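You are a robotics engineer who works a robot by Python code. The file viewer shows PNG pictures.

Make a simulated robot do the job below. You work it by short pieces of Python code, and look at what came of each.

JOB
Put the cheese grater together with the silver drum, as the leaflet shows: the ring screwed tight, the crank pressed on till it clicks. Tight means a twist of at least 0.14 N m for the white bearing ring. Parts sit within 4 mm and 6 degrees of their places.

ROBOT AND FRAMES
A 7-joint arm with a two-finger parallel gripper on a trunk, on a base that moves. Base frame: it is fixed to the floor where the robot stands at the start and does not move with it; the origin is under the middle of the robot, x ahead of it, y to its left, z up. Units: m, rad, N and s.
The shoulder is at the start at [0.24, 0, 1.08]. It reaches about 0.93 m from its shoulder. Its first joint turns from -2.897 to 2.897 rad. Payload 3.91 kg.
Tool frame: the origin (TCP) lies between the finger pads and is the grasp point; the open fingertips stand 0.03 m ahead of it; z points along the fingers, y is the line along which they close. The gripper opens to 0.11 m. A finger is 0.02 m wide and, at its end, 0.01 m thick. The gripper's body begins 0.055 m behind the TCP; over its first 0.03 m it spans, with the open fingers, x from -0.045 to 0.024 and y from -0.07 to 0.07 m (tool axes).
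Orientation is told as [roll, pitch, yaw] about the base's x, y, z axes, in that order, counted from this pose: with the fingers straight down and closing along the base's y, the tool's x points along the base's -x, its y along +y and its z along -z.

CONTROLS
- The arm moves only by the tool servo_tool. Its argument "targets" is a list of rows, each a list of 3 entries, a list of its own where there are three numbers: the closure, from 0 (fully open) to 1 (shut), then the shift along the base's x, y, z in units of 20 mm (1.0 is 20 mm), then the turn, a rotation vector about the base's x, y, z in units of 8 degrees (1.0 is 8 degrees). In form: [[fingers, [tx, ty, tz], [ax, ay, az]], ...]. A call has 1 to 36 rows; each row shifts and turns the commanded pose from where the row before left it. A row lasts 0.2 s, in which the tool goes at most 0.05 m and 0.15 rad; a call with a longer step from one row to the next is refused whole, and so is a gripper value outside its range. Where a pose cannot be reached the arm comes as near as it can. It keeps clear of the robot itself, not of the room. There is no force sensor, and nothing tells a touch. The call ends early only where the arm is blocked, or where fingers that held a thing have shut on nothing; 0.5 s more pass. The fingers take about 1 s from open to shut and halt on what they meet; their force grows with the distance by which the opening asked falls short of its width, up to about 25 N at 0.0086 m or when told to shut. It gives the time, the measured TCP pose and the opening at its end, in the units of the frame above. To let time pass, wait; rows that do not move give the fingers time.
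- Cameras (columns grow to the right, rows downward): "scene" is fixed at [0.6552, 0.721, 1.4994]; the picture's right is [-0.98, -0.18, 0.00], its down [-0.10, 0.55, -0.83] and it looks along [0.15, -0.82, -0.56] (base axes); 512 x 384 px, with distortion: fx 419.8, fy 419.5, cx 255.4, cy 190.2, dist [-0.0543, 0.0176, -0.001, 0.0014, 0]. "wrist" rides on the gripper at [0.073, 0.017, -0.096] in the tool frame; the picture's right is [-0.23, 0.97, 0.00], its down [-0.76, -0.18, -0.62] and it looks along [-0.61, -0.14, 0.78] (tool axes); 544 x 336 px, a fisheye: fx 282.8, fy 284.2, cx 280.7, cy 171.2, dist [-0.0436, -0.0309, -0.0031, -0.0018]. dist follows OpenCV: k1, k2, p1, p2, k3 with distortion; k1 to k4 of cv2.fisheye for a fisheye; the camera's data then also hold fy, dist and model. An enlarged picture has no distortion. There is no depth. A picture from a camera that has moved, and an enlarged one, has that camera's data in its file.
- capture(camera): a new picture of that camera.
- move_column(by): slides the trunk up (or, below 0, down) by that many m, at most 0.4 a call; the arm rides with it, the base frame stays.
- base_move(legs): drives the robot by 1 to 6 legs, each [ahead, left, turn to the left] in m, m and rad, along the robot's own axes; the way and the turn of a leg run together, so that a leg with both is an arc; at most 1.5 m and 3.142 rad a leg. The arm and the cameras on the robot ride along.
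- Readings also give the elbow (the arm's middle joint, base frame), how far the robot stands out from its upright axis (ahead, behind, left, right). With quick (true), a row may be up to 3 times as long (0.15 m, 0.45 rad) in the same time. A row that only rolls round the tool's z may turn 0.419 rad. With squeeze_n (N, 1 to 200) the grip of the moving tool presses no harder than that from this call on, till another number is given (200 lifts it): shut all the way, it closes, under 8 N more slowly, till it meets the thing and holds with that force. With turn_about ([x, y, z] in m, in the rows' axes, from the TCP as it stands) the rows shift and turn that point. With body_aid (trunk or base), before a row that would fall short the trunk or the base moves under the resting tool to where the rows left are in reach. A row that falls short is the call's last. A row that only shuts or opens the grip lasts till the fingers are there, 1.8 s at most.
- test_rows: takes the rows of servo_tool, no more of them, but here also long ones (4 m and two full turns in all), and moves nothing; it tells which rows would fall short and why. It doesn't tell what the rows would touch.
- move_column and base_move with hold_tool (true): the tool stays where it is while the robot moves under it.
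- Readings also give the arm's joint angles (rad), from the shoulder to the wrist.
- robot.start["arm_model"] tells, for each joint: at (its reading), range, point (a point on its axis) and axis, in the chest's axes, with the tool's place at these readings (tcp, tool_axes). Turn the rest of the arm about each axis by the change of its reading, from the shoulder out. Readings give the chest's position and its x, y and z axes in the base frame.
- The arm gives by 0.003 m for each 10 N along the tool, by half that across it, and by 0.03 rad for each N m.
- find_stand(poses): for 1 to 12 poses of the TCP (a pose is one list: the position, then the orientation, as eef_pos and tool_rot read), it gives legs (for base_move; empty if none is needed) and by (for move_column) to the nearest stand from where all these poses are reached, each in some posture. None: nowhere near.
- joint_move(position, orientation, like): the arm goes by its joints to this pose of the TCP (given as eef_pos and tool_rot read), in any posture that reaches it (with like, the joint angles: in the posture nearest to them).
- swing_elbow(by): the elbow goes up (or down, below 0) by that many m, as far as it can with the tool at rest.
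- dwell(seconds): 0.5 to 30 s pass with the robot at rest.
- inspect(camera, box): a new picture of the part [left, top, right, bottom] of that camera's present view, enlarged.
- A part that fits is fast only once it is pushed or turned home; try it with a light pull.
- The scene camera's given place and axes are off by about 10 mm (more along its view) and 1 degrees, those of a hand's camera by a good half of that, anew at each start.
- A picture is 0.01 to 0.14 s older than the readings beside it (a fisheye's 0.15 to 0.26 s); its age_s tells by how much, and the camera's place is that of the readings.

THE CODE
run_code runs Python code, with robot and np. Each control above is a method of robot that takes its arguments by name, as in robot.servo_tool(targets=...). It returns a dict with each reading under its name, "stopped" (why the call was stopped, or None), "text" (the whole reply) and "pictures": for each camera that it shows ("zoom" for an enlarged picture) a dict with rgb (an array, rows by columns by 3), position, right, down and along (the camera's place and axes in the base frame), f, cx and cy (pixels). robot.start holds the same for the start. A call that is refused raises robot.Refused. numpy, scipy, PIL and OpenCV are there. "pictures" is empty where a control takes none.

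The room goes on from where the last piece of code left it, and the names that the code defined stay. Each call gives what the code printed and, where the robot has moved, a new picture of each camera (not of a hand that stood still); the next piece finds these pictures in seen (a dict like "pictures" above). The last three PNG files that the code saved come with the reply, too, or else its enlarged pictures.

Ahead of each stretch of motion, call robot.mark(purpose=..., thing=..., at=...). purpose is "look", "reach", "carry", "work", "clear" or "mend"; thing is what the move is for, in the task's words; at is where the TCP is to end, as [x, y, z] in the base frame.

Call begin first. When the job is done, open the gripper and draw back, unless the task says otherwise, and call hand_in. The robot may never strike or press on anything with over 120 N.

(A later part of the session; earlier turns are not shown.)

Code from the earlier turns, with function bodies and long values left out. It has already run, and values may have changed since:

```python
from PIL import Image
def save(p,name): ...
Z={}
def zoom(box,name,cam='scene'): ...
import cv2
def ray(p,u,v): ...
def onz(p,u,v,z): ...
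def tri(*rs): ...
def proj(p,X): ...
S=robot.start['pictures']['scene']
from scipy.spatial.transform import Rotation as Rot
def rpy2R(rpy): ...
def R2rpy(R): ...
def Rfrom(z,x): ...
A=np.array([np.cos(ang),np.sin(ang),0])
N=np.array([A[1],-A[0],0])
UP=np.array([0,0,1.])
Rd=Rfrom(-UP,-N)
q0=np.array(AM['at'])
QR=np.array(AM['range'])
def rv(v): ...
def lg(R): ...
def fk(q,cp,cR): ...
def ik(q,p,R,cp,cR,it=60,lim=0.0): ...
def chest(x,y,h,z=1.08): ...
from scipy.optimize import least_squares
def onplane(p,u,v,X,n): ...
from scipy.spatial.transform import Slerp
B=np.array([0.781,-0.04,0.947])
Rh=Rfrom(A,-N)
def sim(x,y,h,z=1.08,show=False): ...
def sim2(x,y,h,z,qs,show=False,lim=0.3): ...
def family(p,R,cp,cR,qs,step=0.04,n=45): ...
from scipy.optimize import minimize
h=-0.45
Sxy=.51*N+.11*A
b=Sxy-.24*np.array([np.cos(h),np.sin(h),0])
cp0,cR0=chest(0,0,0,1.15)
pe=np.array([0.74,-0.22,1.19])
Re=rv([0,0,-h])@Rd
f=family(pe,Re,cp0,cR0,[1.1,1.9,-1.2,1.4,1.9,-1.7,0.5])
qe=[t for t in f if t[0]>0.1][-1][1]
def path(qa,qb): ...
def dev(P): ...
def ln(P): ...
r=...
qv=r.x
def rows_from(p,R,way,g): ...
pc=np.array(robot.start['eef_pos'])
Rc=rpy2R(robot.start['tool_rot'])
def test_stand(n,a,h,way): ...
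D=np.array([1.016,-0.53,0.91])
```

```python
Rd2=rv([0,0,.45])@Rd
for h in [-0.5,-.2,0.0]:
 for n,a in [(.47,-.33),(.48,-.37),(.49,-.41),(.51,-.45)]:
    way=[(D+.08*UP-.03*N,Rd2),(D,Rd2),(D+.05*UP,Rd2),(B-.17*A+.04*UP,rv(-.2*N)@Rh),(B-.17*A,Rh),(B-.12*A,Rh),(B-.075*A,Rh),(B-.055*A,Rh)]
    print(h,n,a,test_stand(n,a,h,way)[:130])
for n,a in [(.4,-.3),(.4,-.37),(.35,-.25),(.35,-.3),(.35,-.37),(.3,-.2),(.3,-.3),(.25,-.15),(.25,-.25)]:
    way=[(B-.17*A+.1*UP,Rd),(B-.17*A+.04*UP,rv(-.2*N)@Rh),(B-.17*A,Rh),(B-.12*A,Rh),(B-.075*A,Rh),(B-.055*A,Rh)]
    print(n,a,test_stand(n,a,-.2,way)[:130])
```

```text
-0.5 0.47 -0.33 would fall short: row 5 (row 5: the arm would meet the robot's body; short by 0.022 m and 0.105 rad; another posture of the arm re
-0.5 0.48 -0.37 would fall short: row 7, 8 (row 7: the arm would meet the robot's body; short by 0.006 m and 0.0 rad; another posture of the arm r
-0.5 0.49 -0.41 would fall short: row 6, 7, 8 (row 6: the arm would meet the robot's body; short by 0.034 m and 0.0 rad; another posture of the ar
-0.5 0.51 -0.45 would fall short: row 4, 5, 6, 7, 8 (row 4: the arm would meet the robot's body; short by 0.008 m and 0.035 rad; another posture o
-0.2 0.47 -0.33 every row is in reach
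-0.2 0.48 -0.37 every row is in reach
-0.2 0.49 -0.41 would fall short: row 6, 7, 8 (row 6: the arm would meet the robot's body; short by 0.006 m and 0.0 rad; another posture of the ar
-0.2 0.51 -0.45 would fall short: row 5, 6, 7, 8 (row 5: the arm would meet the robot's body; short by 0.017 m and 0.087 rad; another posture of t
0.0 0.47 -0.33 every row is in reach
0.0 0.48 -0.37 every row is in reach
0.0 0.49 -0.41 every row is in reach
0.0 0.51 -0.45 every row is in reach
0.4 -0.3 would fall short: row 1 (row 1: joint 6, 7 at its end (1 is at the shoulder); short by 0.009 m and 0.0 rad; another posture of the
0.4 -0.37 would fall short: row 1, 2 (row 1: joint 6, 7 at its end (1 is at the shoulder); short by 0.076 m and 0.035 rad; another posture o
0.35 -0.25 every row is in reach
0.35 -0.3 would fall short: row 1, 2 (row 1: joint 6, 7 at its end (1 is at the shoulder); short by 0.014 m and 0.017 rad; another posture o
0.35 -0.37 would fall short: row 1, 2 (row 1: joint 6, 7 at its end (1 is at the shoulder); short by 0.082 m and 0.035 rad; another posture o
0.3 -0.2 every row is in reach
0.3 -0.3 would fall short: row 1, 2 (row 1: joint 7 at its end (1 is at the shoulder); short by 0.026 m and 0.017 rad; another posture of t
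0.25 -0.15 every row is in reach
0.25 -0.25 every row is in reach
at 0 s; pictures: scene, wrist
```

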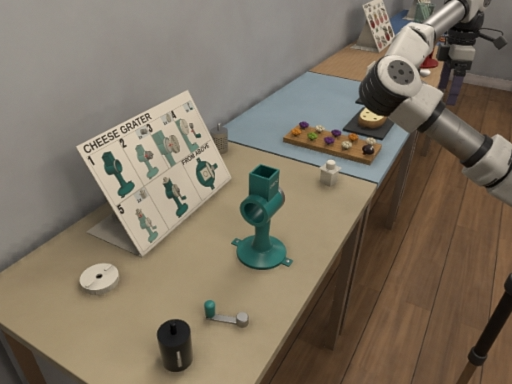

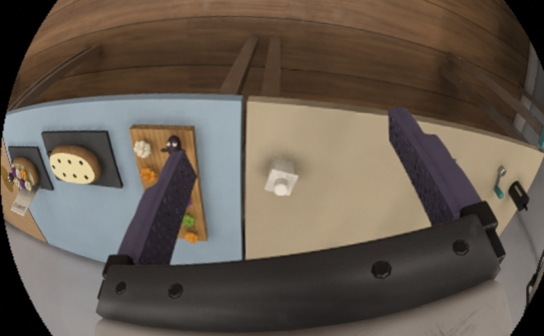

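```python
from scipy.interpolate import PchipInterpolator
ST={'p':pc.copy(),'R':Rc.copy(),'g':0.0};LOG=[];VIEWS=[]
def upd(r,show=True):
    ST['p']=np.array(r['eef_pos'],float);ST['R']=rpy2R(r['tool_rot']);ST['r']=r;LOG.append({k:v for k,v in r.items() if k!='pictures'})
    if show:print(r['text'].replace('\n',' | '),'| stopped:',r['stopped'])
    return r
def clo(w):return float(np.clip(1-w/0.11,0,1))
def plan(way,g=None,v=0.04,w=0.12,p=None,R=None,gspan=(0,0.7),ramp=3):
    p=ST['p'] if p is None else p;R=ST['R'] if R is None else R
    Ps=np.array([p]+[np.array(x[0],float) for x in way]);Rs=[R]+[x[1] for x in way]
    dw=np.array([np.linalg.norm(lg(Rs[i+1]@Rs[i].T)) for i in range(len(way))])
    seg=np.maximum(np.maximum(np.linalg.norm(np.diff(Ps,axis=0),axis=1)/v,dw/w),1e-3);t=np.r_[0,np.cumsum(seg)]
    M=np.stack([N,A,UP]);f=PchipInterpolator(t,Ps@M.T);sl=Slerp(t,Rot.from_matrix(np.array(Rs)))
    tt=np.linspace(0,t[-1],600);PP=f(tt)@M;RR=sl(tt)
    ds=np.maximum(np.linalg.norm(np.diff(PP,axis=0),axis=1)/v,(RR[1:]*RR[:-1].inv()).magnitude()/w)+1e-9;s=np.r_[0,np.cumsum(ds)]
    n=1
    while True:
        k=np.arange(n);sp=np.minimum(1,np.minimum((k+1)/ramp,(n-k)/(ramp+.5)))
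        if sp.sum()>=s[-1]:break
        n+=1
    tk=np.clip(np.interp(np.cumsum(sp)/sp.sum()*s[-1],s,tt),0,t[-1]);pts=list(zip(f(tk)@M,sl(tk).as_matrix()))
    rows=rows_from(p,R,pts,ST['g'])
    if g is not None:
        for i,r in enumerate(rows):r[0]=float(ST['g']+(g-ST['g'])*np.clip(((i+1)/n-gspan[0])/(gspan[1]-gspan[0]),0,1))
    return rows
def run(rows,test=True,**kw):
    assert len(rows)<=36,len(rows)
    if test:
        t=robot.test_rows(targets=rows)['text']
        if 'every row' not in t:print('NOT RUN',t);return None
    r=robot.servo_tool(targets=rows,**kw);ST['g']=rows[-1][0];return upd(r)
def snap(name,boxes=()):
    w=robot.capture(camera='wrist')['pictures']['wrist'];V=dict(name=name,p=ST['p'].copy(),R=ST['R'].copy(),full=w,z=[])
    for b in boxes:V['z'].append(robot.inspect(camera='wrist',box=b)['pictures']['zoom'])
    VIEWS.append(V);return V
GRID=[[x,y,x+136,y+112] for x in range(0,544,136) for y in range(0,336,112)]
snap('start',GRID)
SG=[robot.inspect(camera='scene',box=[x,y,x+128,y+96])['pictures']['zoom'] for x in range(0,512,128) for y in range(0,384,96)]
R1=rpy2R([0,0,0.4]);P1=np.array([0.73,-0.45,1.05])
robot.mark(purpose='reach',thing='silver drum',at=[1.016,-0.53,0.91])
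rows=plan([(P1,R1)],g=clo(0.04));print(len(rows));run(rows)
```

```text
12
time_s: 2.9 | eef_pos: [0.7301, -0.4514, 1.0488] | tool_rot: [0.002, 0.006, 0.398] | grip_width: 0.0399 | joint angles: [0.323, 1.812, 1.485, 0.812, 1.445, 1.799, 1.583] | elbow: [0.5613, -0.145, 1.168] | joints allow a turn about the tool's z of: [1.396, -4.538] | trunk travel left (down, up): [-0.595, 0.087] | robot x, y, heading: [-0.0006, -0.0025, 0.001] | stands out: [0.779, 0.34, 0.34, 0.512] | chest position: [0.1403, 0.0008, 1.0812] | chest axes: [[1.0, 0.0, 0.0], [0.0, 1.0, 0.0], [0.0, 0.0, 1.0]] | stopped: None
at 3 s; pictures: scene, wrist, 081_zoom.png, 082_zoom.png, 083_zoom.png
```

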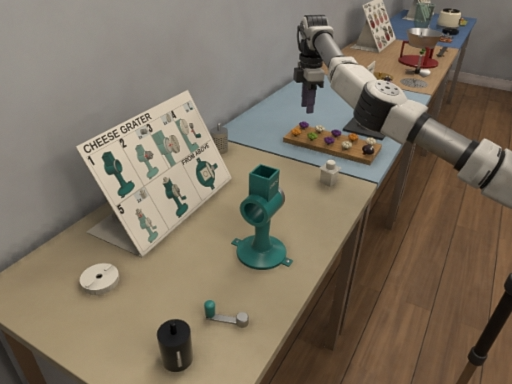

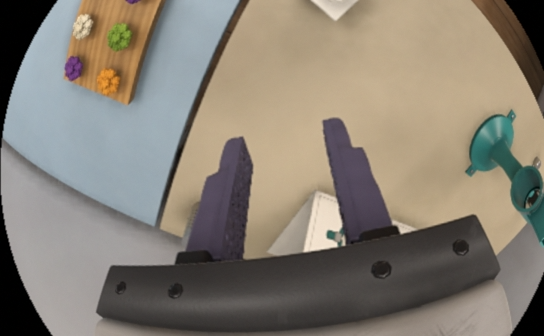

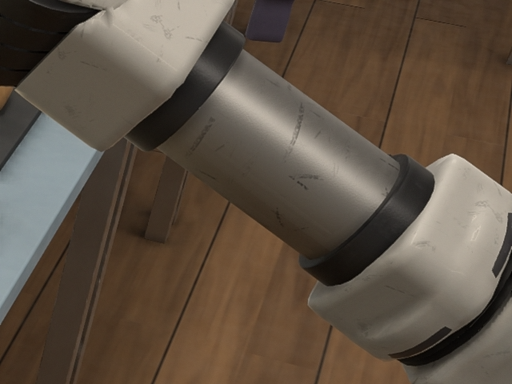

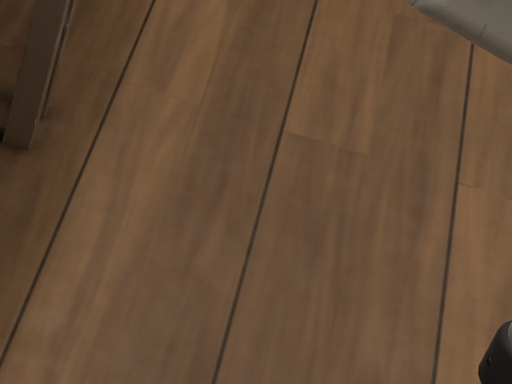

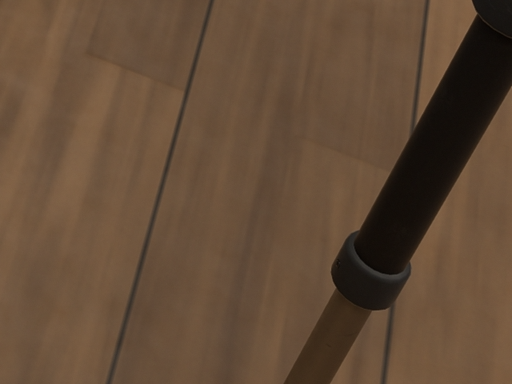

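```python
snap('v1',GRID)
for k in ['wpush','wcrank','wedge','wfloor']:Z[k]['view']=0
def zoom(box,name,cam='scene'):
    p=robot.inspect(camera=cam,box=[int(x) for x in box])['pictures']['zoom'];save(p,name+'.png');p=dict(p)
    if cam=='wrist':p['view']=len(VIEWS)-1
    else:p['at']=len(VIEWS)-1
    Z[name]=p;return p
zoom([455,100,544,190],'v1foot','wrist');zoom([495,160,544,245],'v1mouth','wrist');zoom([280,5,350,120],'s1hand')
```

```text
at 3 s; pictures: v1foot.png, v1mouth.png, s1hand.png
```

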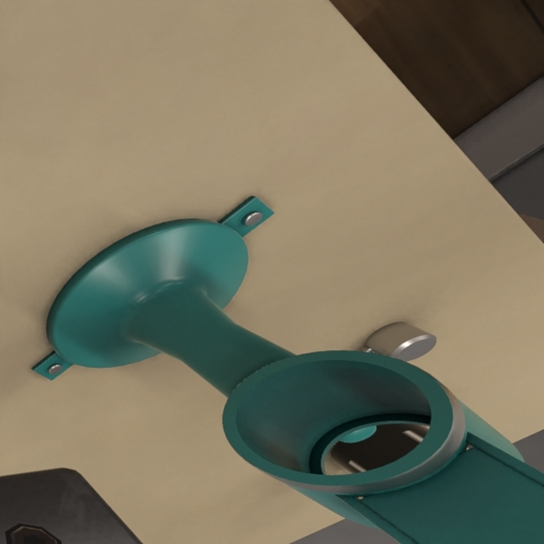

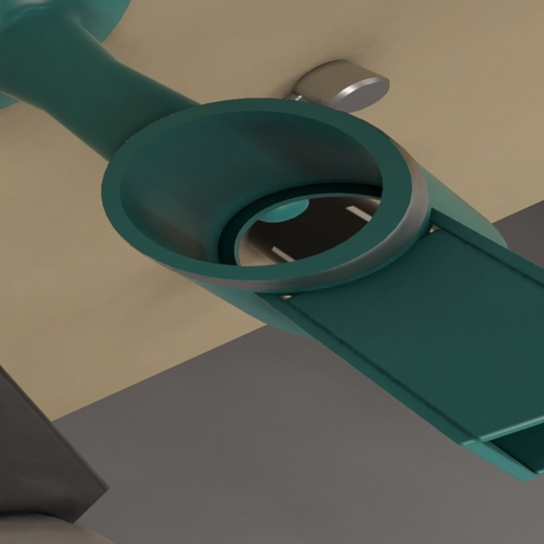

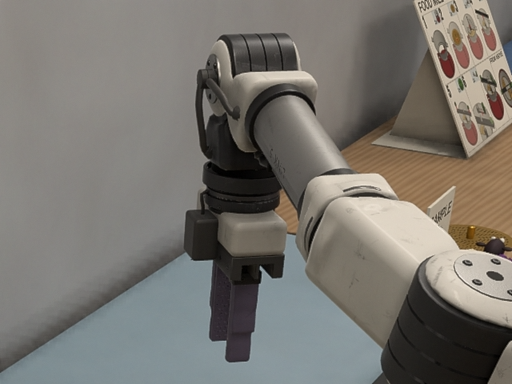

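```python
zoom([295,0,375,50],'v1push','wrist');zoom([50,0,170,120],'v1board','wrist');zoom([275,110,390,175],'board')
```

```text
at 3 s; pictures: v1push.png, v1board.png, board.png
```

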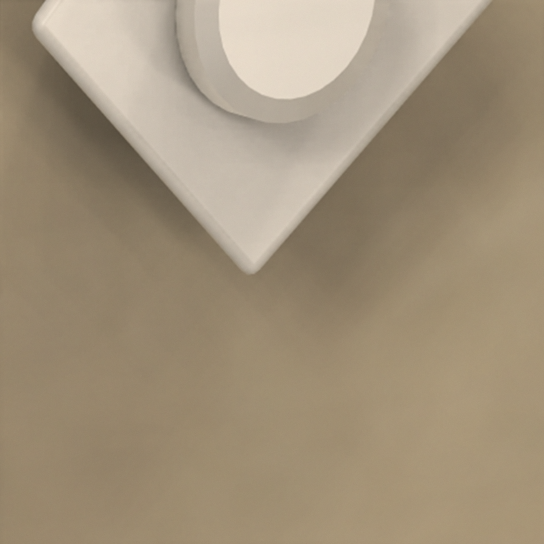

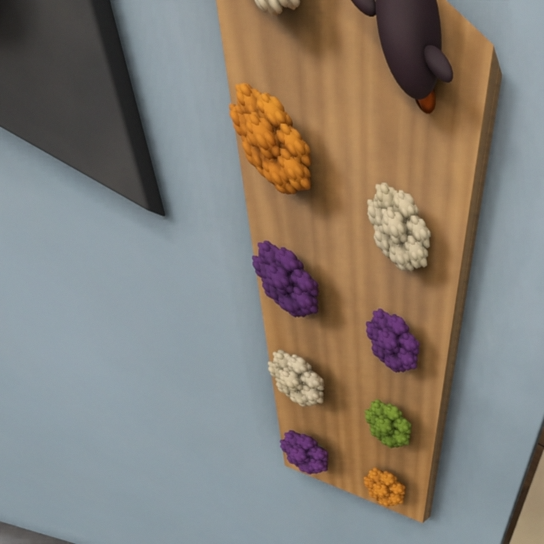

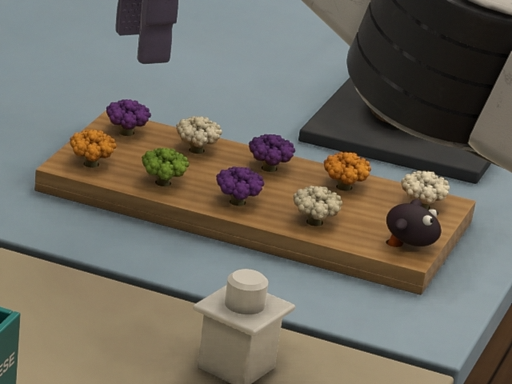

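```python
zoom([190,100,380,260],'v1fing','wrist');zoom([260,180,350,260],'v1leaf','wrist');zoom([290,75,330,118],'s1fing')
```

```text
at 3 s; pictures: v1fing.png, v1leaf.png, s1fing.png
```

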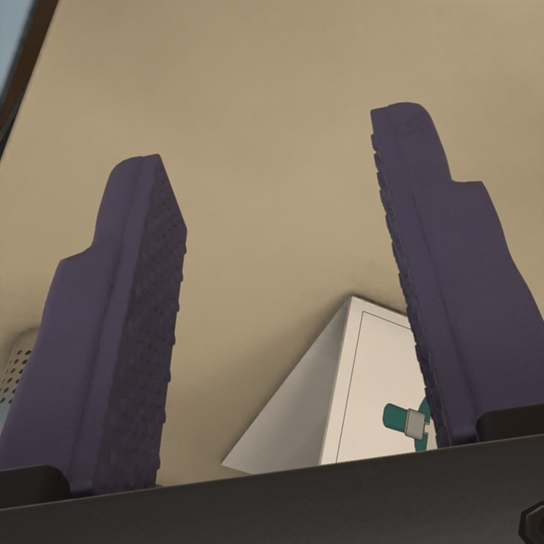

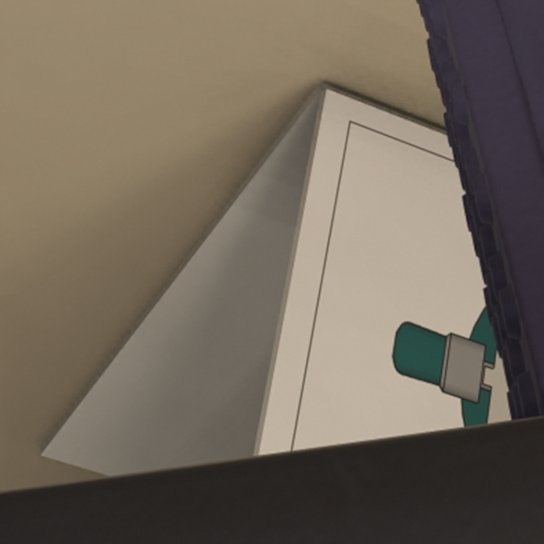

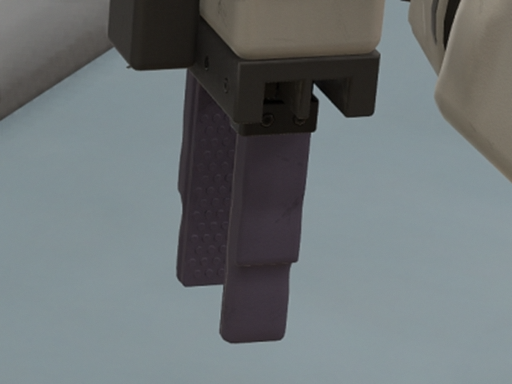

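```python
OBS={'ptop':[('push',263,99),('wpush',245,368),('board',247,277.5)],
'pf_NA':[('push',159,155),('wpush',305,402),('v1push',251,276)],
'pf_nA':[('push',275,206),('wpush',370,263)],'pf_na':[('push',355,153),('wpush',181,218)],'pf_Na':[('wpush',125,358),('v1push',31,27)],
'scrN':[('c',161,269),('v1foot',55,370)],'scrn':[('c',331,336.5),('v1foot',254,218.5)],
'hub':[('crank',367,200),('wcrank',132,217),('v1mouth',361,96)],
'bpin':[('black',217,68),('wcrank',327,357)],
'lframe':[('b',416,206),('v1leaf',350,122)],
'tcorner':[('corner',272,206),('wedge',240,268)],
'hop_Na':[('head',229,21),('v1mouth',462,444)],'hop_NA':[('head',168,73),('v1mouth',530,480)],
'bd1':[('board',36,171),('v1board',424,522)],'bd2':[('board',423,272),('v1board',494,46)]}
TOBS=[('v1fing',159,153,[.01,-.02,.029],.001),('v1fing',187,230,[-.01,-.02,.029],.001),('v1fing',371,110,[.01,.02,.029],.001),
('s1fing',177,287,[-.01,-.02,.03],.0015),('s1fing',219,343,[-.01,.028,.03],.0015),('s1fing',284,340,[.01,.028,.03],.0015)]
CAL={'s':np.zeros(6),'w':np.zeros(6),'v':{}}
def vpose(i,C=None):
    C=C or CAL;d=C['v'].get(i,np.zeros(6));return VIEWS[i]['p']+d[:3],rv(d[3:])@VIEWS[i]['R']
def cam(p,C=None):
    C=C or CAL
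    if isinstance(p,str):p=Z[p]
    Rm=np.stack([p['right'],p['down'],p['along']],1);o=np.array(p['position'],float)
    if 'view' in p:
        o=o+Rm@C['w'][:3];Rm=Rm@rv(C['w'][3:]);d=C['v'].get(p['view'],np.zeros(6));t=VIEWS[p['view']]['p'];Q=rv(d[3:]);o=t+d[:3]+Q@(o-t);Rm=Q@Rm
    else:o=o+Rm@C['s'][:3];Rm=Rm@rv(C['s'][3:])
    q=dict(p);q.update(position=o,right=Rm[:,0],down=Rm[:,1],along=Rm[:,2]);return q
PTS={}
def BA(extra=None,x_extra=(),show=True):
    names=list(OBS);nv=len(VIEWS)
    x0=np.r_[CAL['s'],CAL['w'],np.concatenate([CAL['v'].get(i,np.zeros(6)) for i in range(nv)]),np.concatenate([tri(*[ray(cam(k),u,v) for k,u,v in OBS[n]])[0] for n in names]),x_extra]
    def un(x):return {'s':x[:6],'w':x[6:12],'v':{i:x[12+6*i:18+6*i] for i in range(nv)}},dict(zip(names,x[12+6*nv:12+6*nv+3*len(names)].reshape(-1,3))),x[12+6*nv+3*len(names):]
    def res(x,pr=False):
        C,P,xe=un(x);cc={}
        def gc(k):
            if k not in cc:cc[k]=cam(k,C)
            return cc[k]
        out=[C['s']/[.01,.01,.02,.017,.017,.017],C['w']/[.005,.005,.008,.01,.01,.01]]+[C['v'][i]/[.0006,.0006,.0006,.0012,.0012,.0012] for i in range(nv)]
        for n in names:
            for k,u,v in OBS[n]:
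                c=gc(k);dist=(P[n]-c['position'])@c['along'];sg=np.hypot(1.0,0.0003*c['f']/dist);e=proj(c,P[n])[0]-[u,v];out.append(e/sg)
                if pr and np.abs(e/sg).max()>2:print('  res',n,k,e.round(1))
        for k,u,v,X,s in TOBS:
            c=gc(k);p,R=vpose(c.get('view',c.get('at')),C);W=p+R@np.array(X);e=(proj(c,W)[0]-[u,v])*((W-c['position'])@c['along'])/c['f'];out.append(e/s)
            if pr and np.abs(e/s).max()>1.5:print('  tool',k,e)
        if extra:out.append(extra(C,P,xe,gc,pr))
        return np.concatenate(out)
    r=least_squares(res,x0,loss='soft_l1',f_scale=2,x_scale=1e-3,max_nfev=30);C,P,xe=un(r.x);CAL.update(C);PTS.update(P);res(r.x,True)
    sd=un(np.sqrt(np.diag(np.linalg.pinv(r.jac.T@r.jac))))
    print('cost',r.cost,'scene',C['s'],'wrist',C['w'],'sd',sd[0]['w'])
    if show:
        for n in names:print(n,P[n],sd[1][n])
    return xe,sd[2]
BA()
```

```text
tool v1fing [-0.0015  0.0004]
  tool s1fing [0.0024 0.001 ]
  tool s1fing [0.0023 0.0006]
cost 12.138402916759155 scene [-0.0058  0.004  -0.0185  0.0062  0.     -0.023 ] wrist [-0.0038 -0.0026 -0.0059  0.0099  0.0005  0.0032] sd [0.0009 0.0009 0.0014 0.004  0.0039 0.0052]
ptop [ 0.6401 -0.4136  0.873 ] [0.0013 0.0014 0.0014]
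pf_NA [ 0.6755 -0.4049  0.8503] [0.0013 0.0014 0.0015]
pf_nA [ 0.6315 -0.378   0.8502] [0.0014 0.0014 0.0015]
pf_na [ 0.6048 -0.4219  0.851 ] [0.0014 0.0015 0.0014]
pf_Na [ 0.649  -0.4488  0.8498] [0.0014 0.0014 0.0017]
scrN [ 0.8553 -0.0637  0.8053] [0.0018 0.002  0.003 ]
scrn [ 0.717  -0.0176  0.8051] [0.0018 0.0022 0.003 ]
hub [0.7845 0.1814 0.8187] [0.0022 0.0025 0.004 ]
bpin [0.886  0.2906 0.9037] [0.0026 0.0028 0.0047]
lframe [ 0.9481 -0.3511  0.8096] [0.0016 0.0015 0.0022]
tcorner [ 0.4865 -0.4386  0.7971] [0.0017 0.002  0.0017]
hop_Na [ 0.8014 -0.0726  1.0345] [0.0016 0.0022 0.0023]
hop_NA [ 0.8165 -0.0248  1.0351] [0.0017 0.0023 0.0026]
bd1 [ 0.8202 -0.6541  0.8185] [0.0019 0.0029 0.0028]
bd2 [ 0.5076 -0.552   0.8191] [0.0021 0.0022 0.0019]
at 3 s; pictures: none, as the robot has not moved
```

```python
c=cam('drum')
def circ(c0,ax,r,n=60):
    ax=np.array(ax,float);ax/=np.linalg.norm(ax);e1=np.cross(ax,[.3,.5,.8]);e1/=np.linalg.norm(e1);e2=np.cross(ax,e1);t=np.linspace(0,2*np.pi,n);return np.array(c0)+r*(np.outer(np.cos(t),e1)+np.outer(np.sin(t),e2))
def draw(k,curves,name='o.png',s=2):
    c=cam(k);im=cv2.resize(np.asarray(c['rgb']).astype('uint8'),None,fx=s,fy=s,interpolation=cv2.INTER_CUBIC)
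    cols=[(255,0,0),(255,255,0),(0,255,255),(255,0,255),(0,255,0)]
    for i,X in enumerate(curves):
        for u,v in proj(c,X):cv2.circle(im,(int(round((u+.5)*s-.5)),int(round((v+.5)*s-.5))),1,cols[i%5],-1)
    Image.fromarray(im).save(name)
def cres(c,pts,c0,ax,r):
    X=np.array([onplane(c,u,v,c0,ax) for u,v in pts]);return np.linalg.norm(X-c0,axis=1)-r
top=[(174,130),(322,131),(248,162),(200,155),(298,154),(262,101),(200,108)];bot=[(255,336),(290,331),(315,320)]
r=least_squares(lambda x:np.r_[cres(c,top,np.array([x[0],x[1],x[2]]),UP,x[3]),cres(c,bot,np.array([x[0],x[1],.799]),UP,x[3])],[1.016,-.53,.878,.03]);print(r.x,r.fun)
Dc=r.x[:3];print('pin top',onplane(c,247,73,Dc,A),'pin dia',np.linalg.norm(onplane(c,233,100,Dc,c['along'])-onplane(c,262,100,Dc,c['along'])))
draw('v1fing',[circ(Dc,UP,r.x[3]),circ([Dc[0],Dc[1],.799],UP,r.x[3])])
print(Dc@N,Dc@A, PTS['lframe']@A)
```

```text
[ 1.0312 -0.5383  0.8779  0.0296] [ 0.0006  0.0002 -0.0006 -0.0003  0.0003 -0.0008  0.0003 -0.0002 -0.
  0.0005]
pin top [ 1.031  -0.5383  0.9034] pin dia 0.011811654527725866
1.153875931460066 -0.14714652558502753 -0.00039158740633579237
at 3 s; pictures: o.png
```

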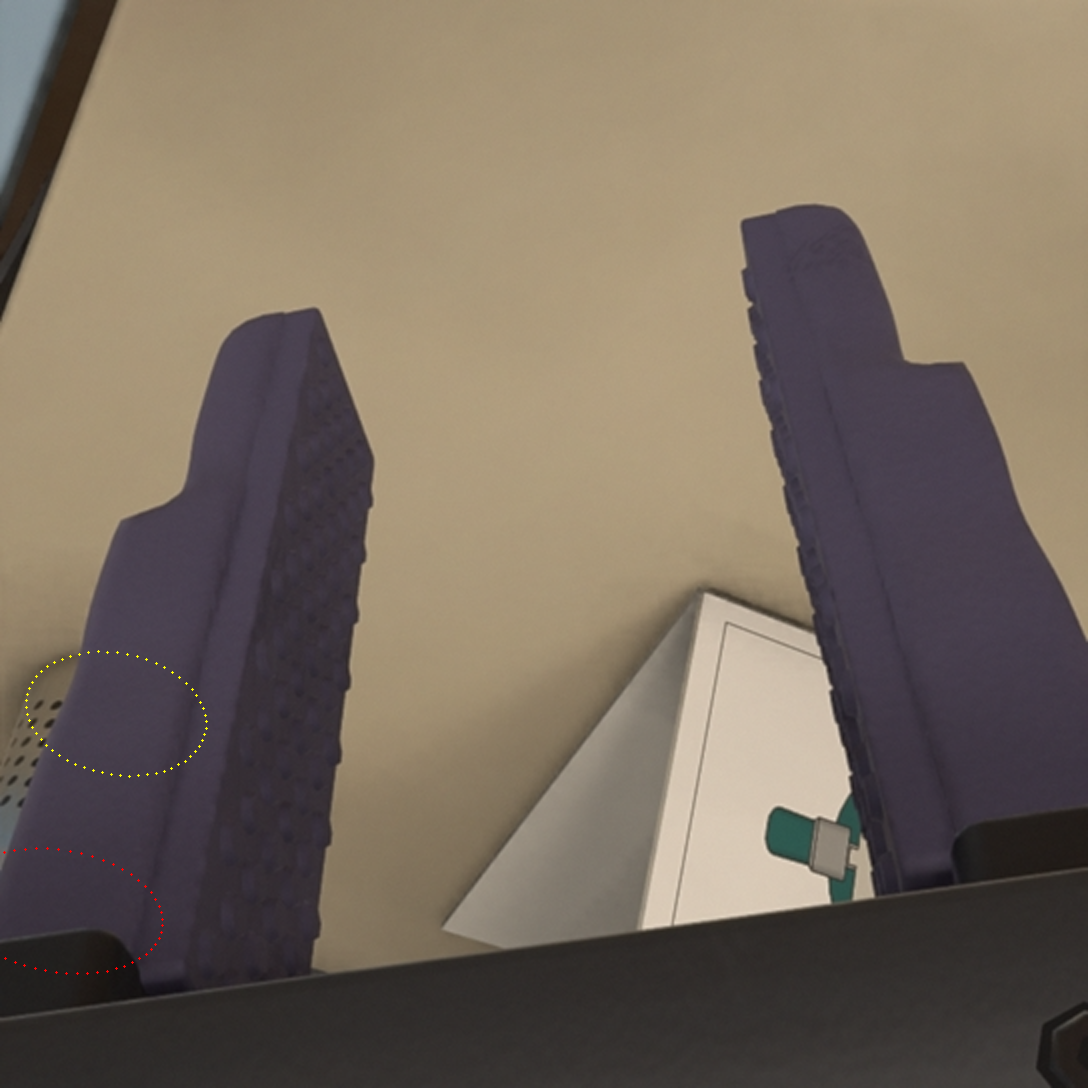

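```python
zoom([120,150,220,260],'v1back','wrist')
cs=cam(S)
for u,v in [(0,272),(60,233),(107,203)]:X=onz(cs,u,v,.799);print(X,X@N,X@A)
f=dict(VIEWS[1]['full']);f['view']=1
for u,v in [(160,228),(100,205),(182,236)]:X=onz(cam(f),u,v,.799);print(X,X@N,X@A)
for u,v in [(465,84),(505,92),(336,347),(384,250)]:X=onz(cs,u,v,0);print('floor',X,X@N,X@A)
pc,Rc=ST['p'],ST['R'];D=np.array([1.031,-.538,.911]);B=np.array([.786,-.041,.949])
Rd2=rpy2R([0,0,-0.05])
for n,a in [(.49,-.32),(.50,-.34),(.50,-.36),(.50,-.38),(.51,-.40)]:
    way=[(D+.07*UP-.03*N,Rd2),(D,Rd2),(D+.05*UP,Rd2),(B-.17*A+.04*UP,rv(-.2*N)@Rh),(B-.17*A,Rh),(B-.12*A,Rh),(B-.075*A,Rh),(B-.055*A,Rh)]
    print(n,a,test_stand(n,a,0,way)[:130])
```

```text
[1.3753 0.167  0.799 ] 1.231978411864216 0.633750428504085
[1.3191 0.0042 0.799 ] 1.2357299495237994 0.46155252761235077
[ 1.264  -0.1502  0.799 ] 1.2376447934540762 0.2976568108698064
[ 1.0993 -0.6408  0.799 ] 1.2533620573635191 -0.2195546165525024
[ 1.0656 -0.7825  0.799 ] 1.2709299888916192 -0.36421591742083537
[ 1.1129 -0.5936  0.799 ] 1.2497548350628709 -0.1706207555940889
floor [-0.7676 -4.1343  0.    ] 0.7144326143145024 -4.143848458686163
floor [-1.1498 -3.983   0.    ] 0.30347247120197474 -4.13446178783704
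floor [ 0.5139 -0.407   0.    ] 0.6232443894521517 -0.20345654438395464
floor [ 0.2833 -1.0838  0.    ] 0.6417325648916148 -0.9182356122905079
0.49 -0.32 every row is in reach
0.5 -0.34 every row is in reach
0.5 -0.36 every row is in reach
0.5 -0.38 every row is in reach
0.51 -0.4 every row is in reach
at 3 s; pictures: scene, wrist, v1back.png
```

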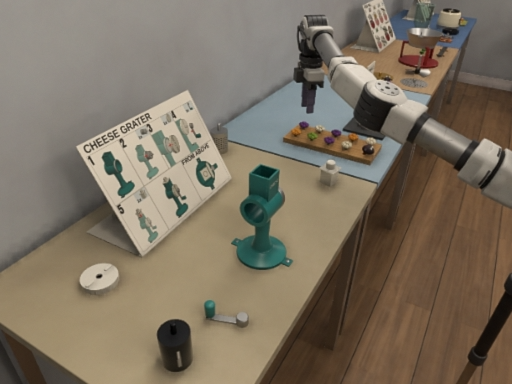

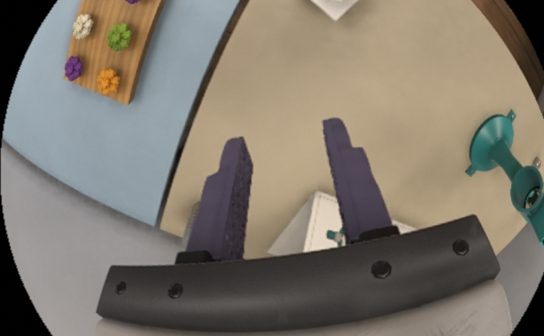

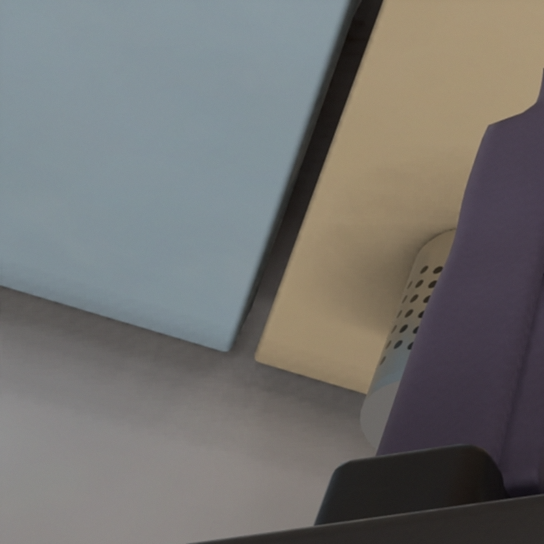

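```python
r=upd(robot.base_move(legs=[[0.103,-0.50,0.0]],hold_tool=True))
```

```text
time_s: 13.8 | eef_pos: [0.7324, -0.4468, 1.0498] | tool_rot: [0.0, 0.003, 0.4] | grip_width: 0.0399 | joint angles: [-1.14, 1.642, 1.124, 2.068, 1.278, 1.923, 1.745] | elbow: [0.5228, -0.1828, 1.1228] | trunk travel left (down, up): [-0.595, 0.087] | robot x, y, heading: [0.1062, -0.4964, 0.002] | stands out: [0.679, 0.34, 0.383, 0.34] | chest position: [0.2439, -0.4987, 1.0803] | chest axes: [[1.0, 0.0038, 0.0], [-0.0038, 1.0, 0.0], [0.0, 0.0, 1.0]] | stopped: None
at 14 s; pictures: scene, wrist
```

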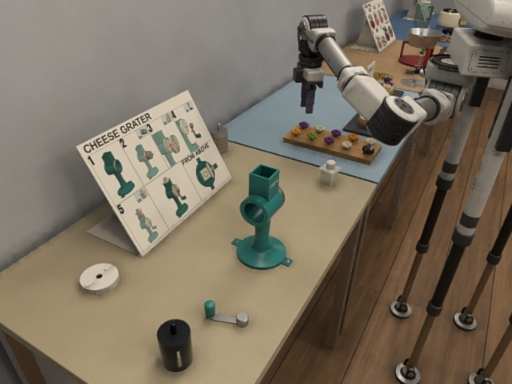

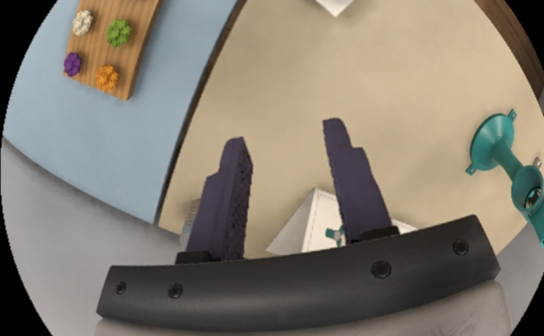

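```python
snap('v2')
def track(k0,u,v,k1,guess=None,h=14,s=40):
    a=cv2.cvtColor(np.asarray(Z[k0]['rgb']).astype('uint8'),cv2.COLOR_RGB2GRAY).astype('f4');b=cv2.cvtColor(np.asarray(Z[k1]['rgb']).astype('uint8'),cv2.COLOR_RGB2GRAY).astype('f4')
    g=(u,v) if guess is None else guess
    T=cv2.getRectSubPix(a,(2*h+1,2*h+1),(float(u),float(v)));I=cv2.getRectSubPix(b,(2*(h+s)+1,2*(h+s)+1),(float(g[0]),float(g[1])))
    m=cv2.matchTemplate(I,T,cv2.TM_CCOEFF_NORMED);y,x=np.unravel_index(m[1:-1,1:-1].argmax(),m[1:-1,1:-1].shape);x+=1;y+=1
    dx=.5*(m[y,x-1]-m[y,x+1])/(m[y,x-1]-2*m[y,x]+m[y,x+1]);dy=.5*(m[y-1,x]-m[y+1,x])/(m[y-1,x]-2*m[y,x]+m[y+1,x])
    return g[0]+x+dx-s,g[1]+y+dy-s,m[y,x]
for b,n in [([295,0,375,50],'push'),([50,0,170,120],'board'),([260,180,350,260],'leaf'),([455,100,544,190],'foot'),([495,160,544,245],'mouth')]:zoom(b,'v2'+n,'wrist')
for n in OBS:
    for k,u,v in list(OBS[n]):
        if k.startswith('v1'):
            k2='v2'+k[2:];g=proj(cam(k2),PTS[n])[0]-proj(cam(k),PTS[n])[0]+[u,v]
            if g.min()<15:continue
            t=track(k,u,v,k2,g);c=cam(k2);print(n,np.round(t,2),'mm',(np.array(t[:2])-g)*((PTS[n]-c['position'])@c['along'])/c['f']*1000)
            if t[2]>.9:OBS[n].append((k2,t[0],t[1]))
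```

```text
pf_NA [253.77 244.95   0.99] mm [ 1.828  -0.6586]
scrN [ 56.57 368.11   0.99] mm [2.6005 1.0009]
scrn [259.04 215.89   0.99] mm [3.5043 0.7561]
hub [365.74  96.66   0.97] mm [2.9417 1.7338]
lframe [345.18 110.45   0.97] mm [1.0616 0.6299]
hop_Na [470.07 445.72   0.99] mm [3.5167 2.2092]
hop_NA [542.52 485.6    0.9 ] mm [5.1367 3.2755]
bd1 [421.6  516.7    0.99] mm [-0.0998 -1.0053]
bd2 [492.23  24.79   0.99] mm [ 0.5419 -4.7466]
at 14 s; pictures: v2leaf.png, v2foot.png, v2mouth.png
```

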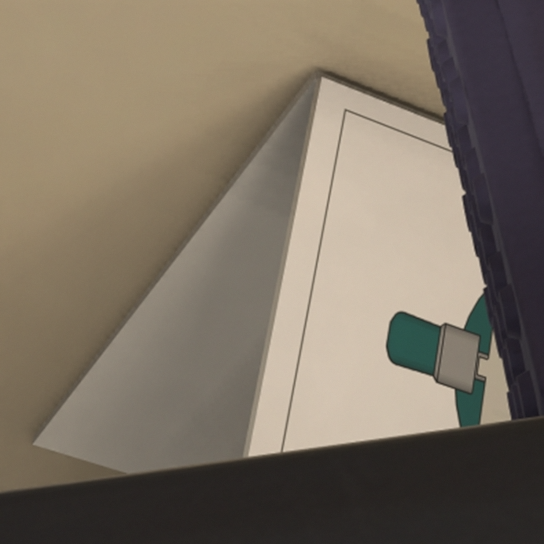

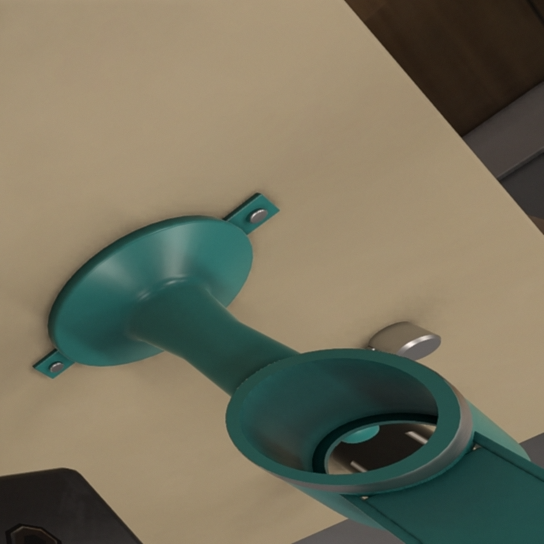

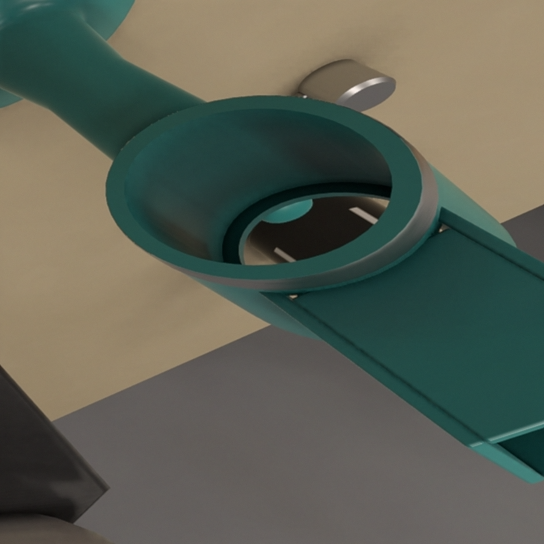

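```python
for r in [robot.start]+LOG:
    p,R,_,_=fk(r['joint angles'],r['chest position'],np.array(r['chest axes']).T);print((p-r['eef_pos'])*1000,lg(R@rpy2R(r['tool_rot']).T))
for V in VIEWS:
    w=V['full'];print(V['R'].T@(w['position']-V['p']),V['R'].T@w['along'],V['R'].T@w['right'])
Rd2=rpy2R([0,0,0.0])
rows=plan([(D+.045*UP,Rd2)]);print(len(rows));run(rows)
```

```text
[1.1603 0.7067 1.2786] [-0.0005  0.0018  0.0008]
[0.5634 1.3026 1.3693] [-0.0007  0.      0.    ]
[-0.6054 -0.6815 -0.029 ] [-0.0003 -0.0003  0.0032]
[ 0.0722  0.0169 -0.0942] [-0.6067 -0.142   0.7821] [-0.2269  0.9739  0.0007]
[ 0.0728  0.0182 -0.0935] [-0.6076 -0.1419  0.7814] [-0.2282  0.9735 -0.0006]
[ 0.0725  0.0164 -0.0943] [-0.6066 -0.1413  0.7823] [-0.2262  0.9741  0.0005]
11
time_s: 16.5 | eef_pos: [1.0317, -0.5378, 0.9556] | tool_rot: [-0.003, 0.0, 0.004] | grip_width: 0.0399 | joint angles: [-0.33, 1.691, 1.562, 0.778, 1.491, 1.663, 2.688] | elbow: [0.6935, -0.4147, 1.1237] | joints allow a turn about the tool's z of: [0.175, -5.76] | trunk travel left (down, up): [-0.595, 0.087] | robot x, y, heading: [0.1062, -0.4965, 0.002] | stands out: [0.976, 0.34, 0.34, 0.34] | chest position: [0.2439, -0.4987, 1.0808] | chest axes: [[1.0, 0.0038, 0.0], [-0.0038, 1.0, 0.0], [0.0, 0.0, 1.0]] | stopped: None
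at 16 s; pictures: scene, wrist
```

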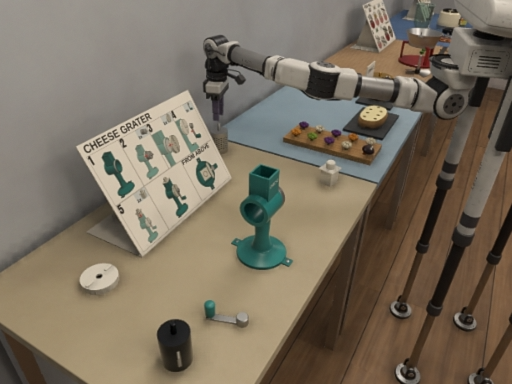

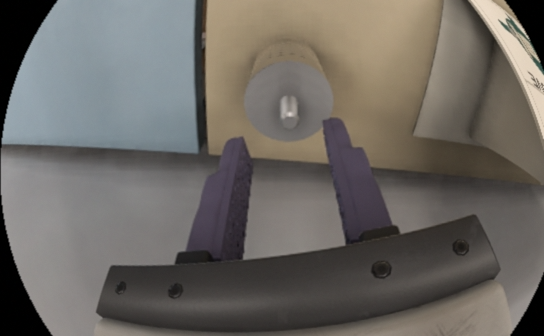

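```python
snap('v3',GRID)
RS=[robot.start]+LOG
for V,r in zip(VIEWS,RS):
    w=V['full'];p,R,_,_=fk(r['joint angles'],r['chest position'],np.array(r['chest axes']).T)
    print('fk  ',R.T@(w['position']-p),R.T@w['along'],R.T@w['right']);print('read',V['R'].T@(w['position']-V['p']),V['R'].T@w['along'],V['R'].T@w['right'])
zoom([225,35,350,160],'v3drum','wrist');zoom([195,105,245,158],'s3drum');zoom([400,0,544,150],'v3leaf','wrist')
```

```text
fk   [ 0.0735  0.0162 -0.0928] [-0.6081 -0.142   0.7811] [-0.2277  0.9738 -0.0002]
read [ 0.0722  0.0169 -0.0942] [-0.6067 -0.142   0.7821] [-0.2269  0.9739  0.0007]
fk   [ 0.0739  0.0172 -0.0921] [-0.6079 -0.1414  0.7813] [-0.2283  0.9735 -0.0013]
read [ 0.0728  0.0182 -0.0935] [-0.6076 -0.1419  0.7814] [-0.2282  0.9735 -0.0006]
fk   [ 0.0716  0.017  -0.0943] [-0.6061 -0.1428  0.7824] [-0.2293  0.9734  0.0001]
read [ 0.0725  0.0164 -0.0943] [-0.6066 -0.1413  0.7823] [-0.2262  0.9741  0.0005]
fk   [ 0.073   0.0179 -0.0944] [-0.6065 -0.1418  0.7823] [-0.2283  0.9736 -0.0005]
read [ 0.0737  0.017  -0.094 ] [-0.6058 -0.1398  0.7832] [-0.2273  0.9738 -0.002 ]
at 16 s; pictures: v3drum.png, s3drum.png, v3leaf.png
```

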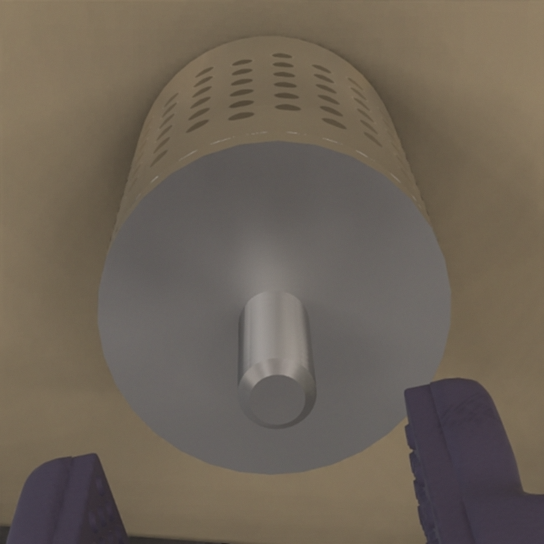

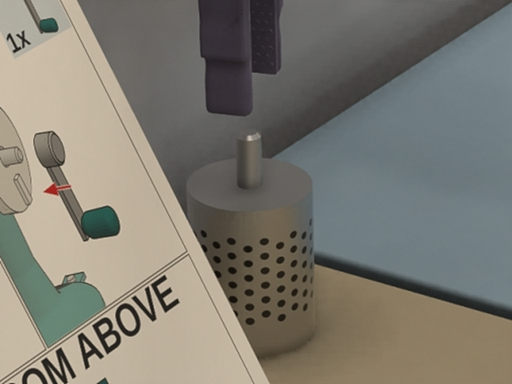

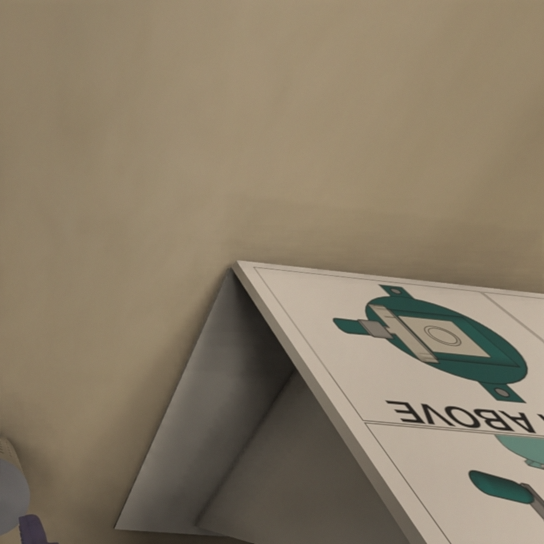

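```python
MR=Rot.from_matrix(np.mean([V['R'].T@np.stack([V['full'][k] for k in ('right','down','along')],1) for V in VIEWS],0)).as_matrix();MP=np.array([.0728,.0171,-.094])
for V,r,s in zip(VIEWS,RS,[0,0,1,1]):V['r']={k:v for k,v in r.items() if k!='pictures'};V['stand']=s
ST['stand']=1
def fuse():
    for s in set(V['stand'] for V in VIEWS):
        Vs=[V for V in VIEWS if V['stand']==s];E=[]
        for V in Vs:
            w=V['full'];Rw=Rot.from_matrix(np.stack([w[k] for k in ('right','down','along')],1)).as_matrix()@MR.T;pw=w['position']-Rw@MP
            r=V['r'];pf,Rf,_,_=fk(r['joint angles'],[0,0,0],np.eye(3));dz=0.087-r['trunk travel left (down, up)'][1]
            E.append(((pw+r['eef_pos'])/2,Rot.from_matrix([Rw,rpy2R(r['tool_rot'])]).mean().as_matrix(),pf+[0,0,dz],Rf))
        r=Vs[0]['r'];x0=np.r_[r['chest position'][:2],1.08,np.arctan2(r['chest axes'][0][1],r['chest axes'][0][0])]
        def f(x):
            Q=rv([0,0,x[3]]);return np.concatenate([(x-x0)/[.0015,.0015,.001,.002]]+[np.r_[(x[:3]+Q@e[2]-e[0])/.0007,lg(Q@e[3]@e[1].T)/.0015] for e in E])
        x=least_squares(f,x0).x;Q=rv([0,0,x[3]]);ST['chest']=x
        for V,e in zip(Vs,E):V['p']=.6*e[0]+.4*(x[:3]+Q@e[2]);V['R']=rv(.45*lg(Q@e[3]@e[1].T))@e[1]
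def snap(name,boxes=()):
    w=robot.capture(camera='wrist')['pictures']['wrist'];V=dict(name=name,r=LOG[-1],stand=ST['stand'],full=dict(w,view=len(VIEWS)),z=[])
    for b in boxes:V['z'].append(dict(robot.inspect(camera='wrist',box=b)['pictures']['zoom'],view=len(VIEWS)))
    VIEWS.append(V);fuse();return V
def cam(p,C=None):
    C=C or CAL
    if isinstance(p,str):p=Z[p]
    if 'view' in p:
        t,R=vpose(p['view'],C);o=t+R@(MP+MR@C['w'][:3]);Rm=R@MR@rv(C['w'][3:])
    else:
        Rm=np.stack([p['right'],p['down'],p['along']],1);o=np.array(p['position'],float)+Rm@C['s'][:3];Rm=Rm@rv(C['s'][3:])
    q=dict(p);q.update(position=o,right=Rm[:,0],down=Rm[:,1],along=Rm[:,2]);return q
for i,V in enumerate(VIEWS):V['full']=dict(V['full'],view=i);V['z']=[dict(z,view=i) for z in V['z']]
fuse()
OBS['pin']=[('drum',247,72.5),('s3drum',249,133),('v3drum',277.5,400.5)]
OBS['lframe'].append(('v3leaf',253,267.5))
OBS['lback']=[('v1leaf',40,455),('v2leaf',33,444),('v3leaf',113,529)]
OBS['lknob']=[('b',287,185),('v3leaf',442,336)]
OBS['lscr1']=[('b',248,110.5),('v3leaf',503,393)];OBS['lscr2']=[('b',325,258.5),('v3leaf',395,292)]
TOBS=[('v1fing',159,153,[.01,-.02,.029],.0015),('v1fing',187,230,[-.01,-.02,.029],.0015),('v1fing',371,110,[.01,.02,.029],.0015),
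('s1fing',252,343,[0,.027,.03],.001),('s3drum',229,115,[0,.027,.03],.001),('s3drum',280,74,[.01,-.02,.03],.001),('s1fing',177,287,[-.01,-.02,.03],.001)]
BA()
print(vpose(3))
dtop=[(98,305),(451,305),(275,474),(275,141),(150,187),(400,187),(160,436),(385,437)]
r=least_squares(lambda x:np.r_[cres(cam('drum'),top,x[:3],UP,x[3]),2*cres(cam('v3drum'),dtop,x[:3],UP,x[3])],[1.03,-.53,.878,.03]);print(r.x,r.fun);Dc=r.x[:3];RD=r.x[3]
draw('v3drum',[circ(Dc,UP,RD),circ([Dc[0],Dc[1],.799],UP,RD),circ([Dc[0],Dc[1],.9015],UP,.006)])
```

```text
tool s1fing [0.0023 0.0007]
cost 21.031795999426365 scene [-0.0019 -0.0003 -0.0178  0.003  -0.0027 -0.0222] wrist [-0.0031 -0.0041 -0.0051  0.0056  0.0032  0.0032] sd [0.001  0.0008 0.001  0.0024 0.0032 0.0043]
ptop [ 0.6399 -0.4115  0.874 ] [0.0009 0.0013 0.0011]
pf_NA [ 0.6752 -0.4027  0.8515] [0.0009 0.0012 0.0011]
pf_nA [ 0.6313 -0.3759  0.8514] [0.001  0.0013 0.0011]
pf_na [ 0.6047 -0.4197  0.852 ] [0.001  0.0014 0.0011]
pf_Na [ 0.649  -0.4466  0.8508] [0.0009 0.0013 0.0013]
scrN [ 0.8541 -0.0622  0.8079] [0.0014 0.0016 0.0023]
scrn [ 0.7161 -0.0166  0.8076] [0.0015 0.0018 0.0024]
hub [0.783  0.1816 0.8216] [0.0019 0.0019 0.0033]
bpin [0.8839 0.2905 0.9068] [0.002  0.0019 0.0039]
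lframe [ 0.9469 -0.3486  0.8115] [0.001  0.0012 0.0012]
tcorner [ 0.487  -0.4364  0.7981] [0.0011 0.0017 0.0014]
hop_Na [ 0.7999 -0.072   1.0364] [0.0013 0.0019 0.0021]
hop_NA [ 0.8148 -0.0244  1.0371] [0.0014 0.002  0.0023]
bd1 [ 0.8197 -0.6509  0.8188] [0.0013 0.002  0.0019]
bd2 [ 0.5082 -0.5495  0.8196] [0.0012 0.0017 0.0017]
pin [ 1.0295 -0.5347  0.9053] [0.0009 0.0011 0.0011]
lback [ 1.1272 -0.4124  0.8018] [0.0027 0.0014 0.0025]
lknob [ 0.9989 -0.2749  0.8622] [0.001  0.0014 0.0014]
lscr1 [ 1.0205 -0.2813  0.9019] [0.001  0.0014 0.0014]
lscr2 [ 0.9775 -0.268   0.8224] [0.0011 0.0014 0.0014]
(array([ 1.0311, -0.5382,  0.9553]), array([[-1.    , -0.004 , -0.0008],
       [-0.004 ,  1.    , -0.0019],
       [ 0.0008, -0.0019, -1.    ]]))
[ 1.0292 -0.5344  0.8795  0.0298] [ 0.0009 -0.0006 -0.0009 -0.0003 -0.0004 -0.0015  0.0003 -0.0001 -0.0002
 -0.0001  0.0001  0.0011  0.0002 -0.0002  0.0004]
at 16 s; pictures: o.png
```

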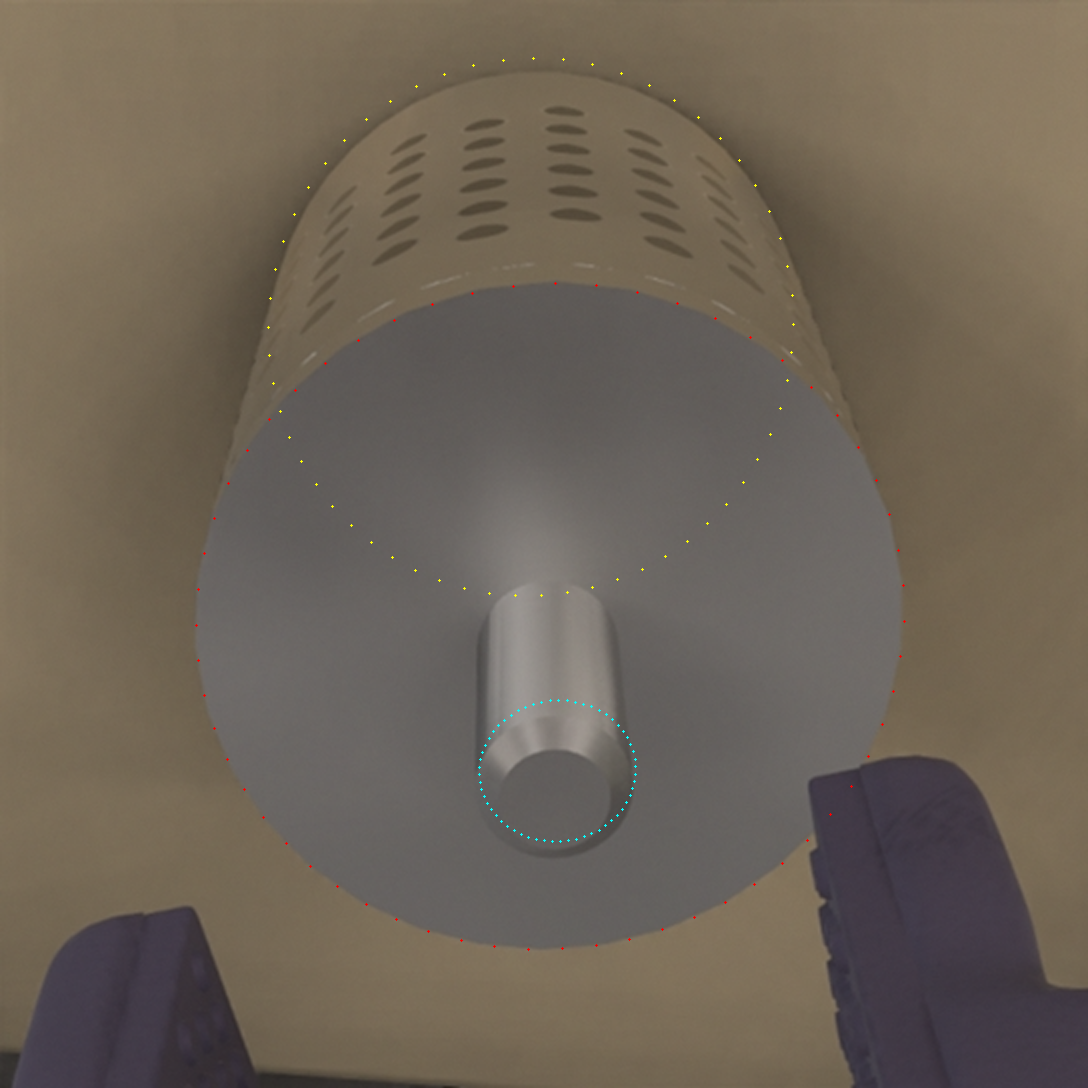

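```python
def sync():ST['p'],ST['R']=vpose(len(VIEWS)-1)
sync();D=np.array([1.0294,-.5346,.912])
robot.mark(purpose='reach',thing='silver drum',at=D.tolist())
rows=plan([(D,Rd2)],g=clo(.028),v=.02);rows.append([1.0,[0,0,0],[0,0,0]]);run(rows)
snap('v4');zoom([200,55,380,235],'v4drum','wrist');zoom([195,105,245,158],'s4drum')
```

```text
time_s: 18.3 | eef_pos: [1.0292, -0.5352, 0.9122] | tool_rot: [0.0, 0.001, -0.005] | grip_width: 0.0112 | joint angles: [-0.358, 1.634, 1.585, 0.829, 1.513, 1.606, 2.679] | elbow: [0.6922, -0.406, 1.1018] | joints allow a turn about the tool's z of: [0.175, -5.585] | trunk travel left (down, up): [-0.595, 0.087] | robot x, y, heading: [0.1062, -0.4965, 0.002] | stands out: [0.974, 0.34, 0.34, 0.34] | chest position: [0.2439, -0.4988, 1.0807] | chest axes: [[1.0, 0.0038, 0.0], [-0.0038, 1.0, 0.0], [0.0, 0.0, 1.0]] | stopped: None
at 18 s; pictures: scene, wrist, v4drum.png, s4drum.png
```

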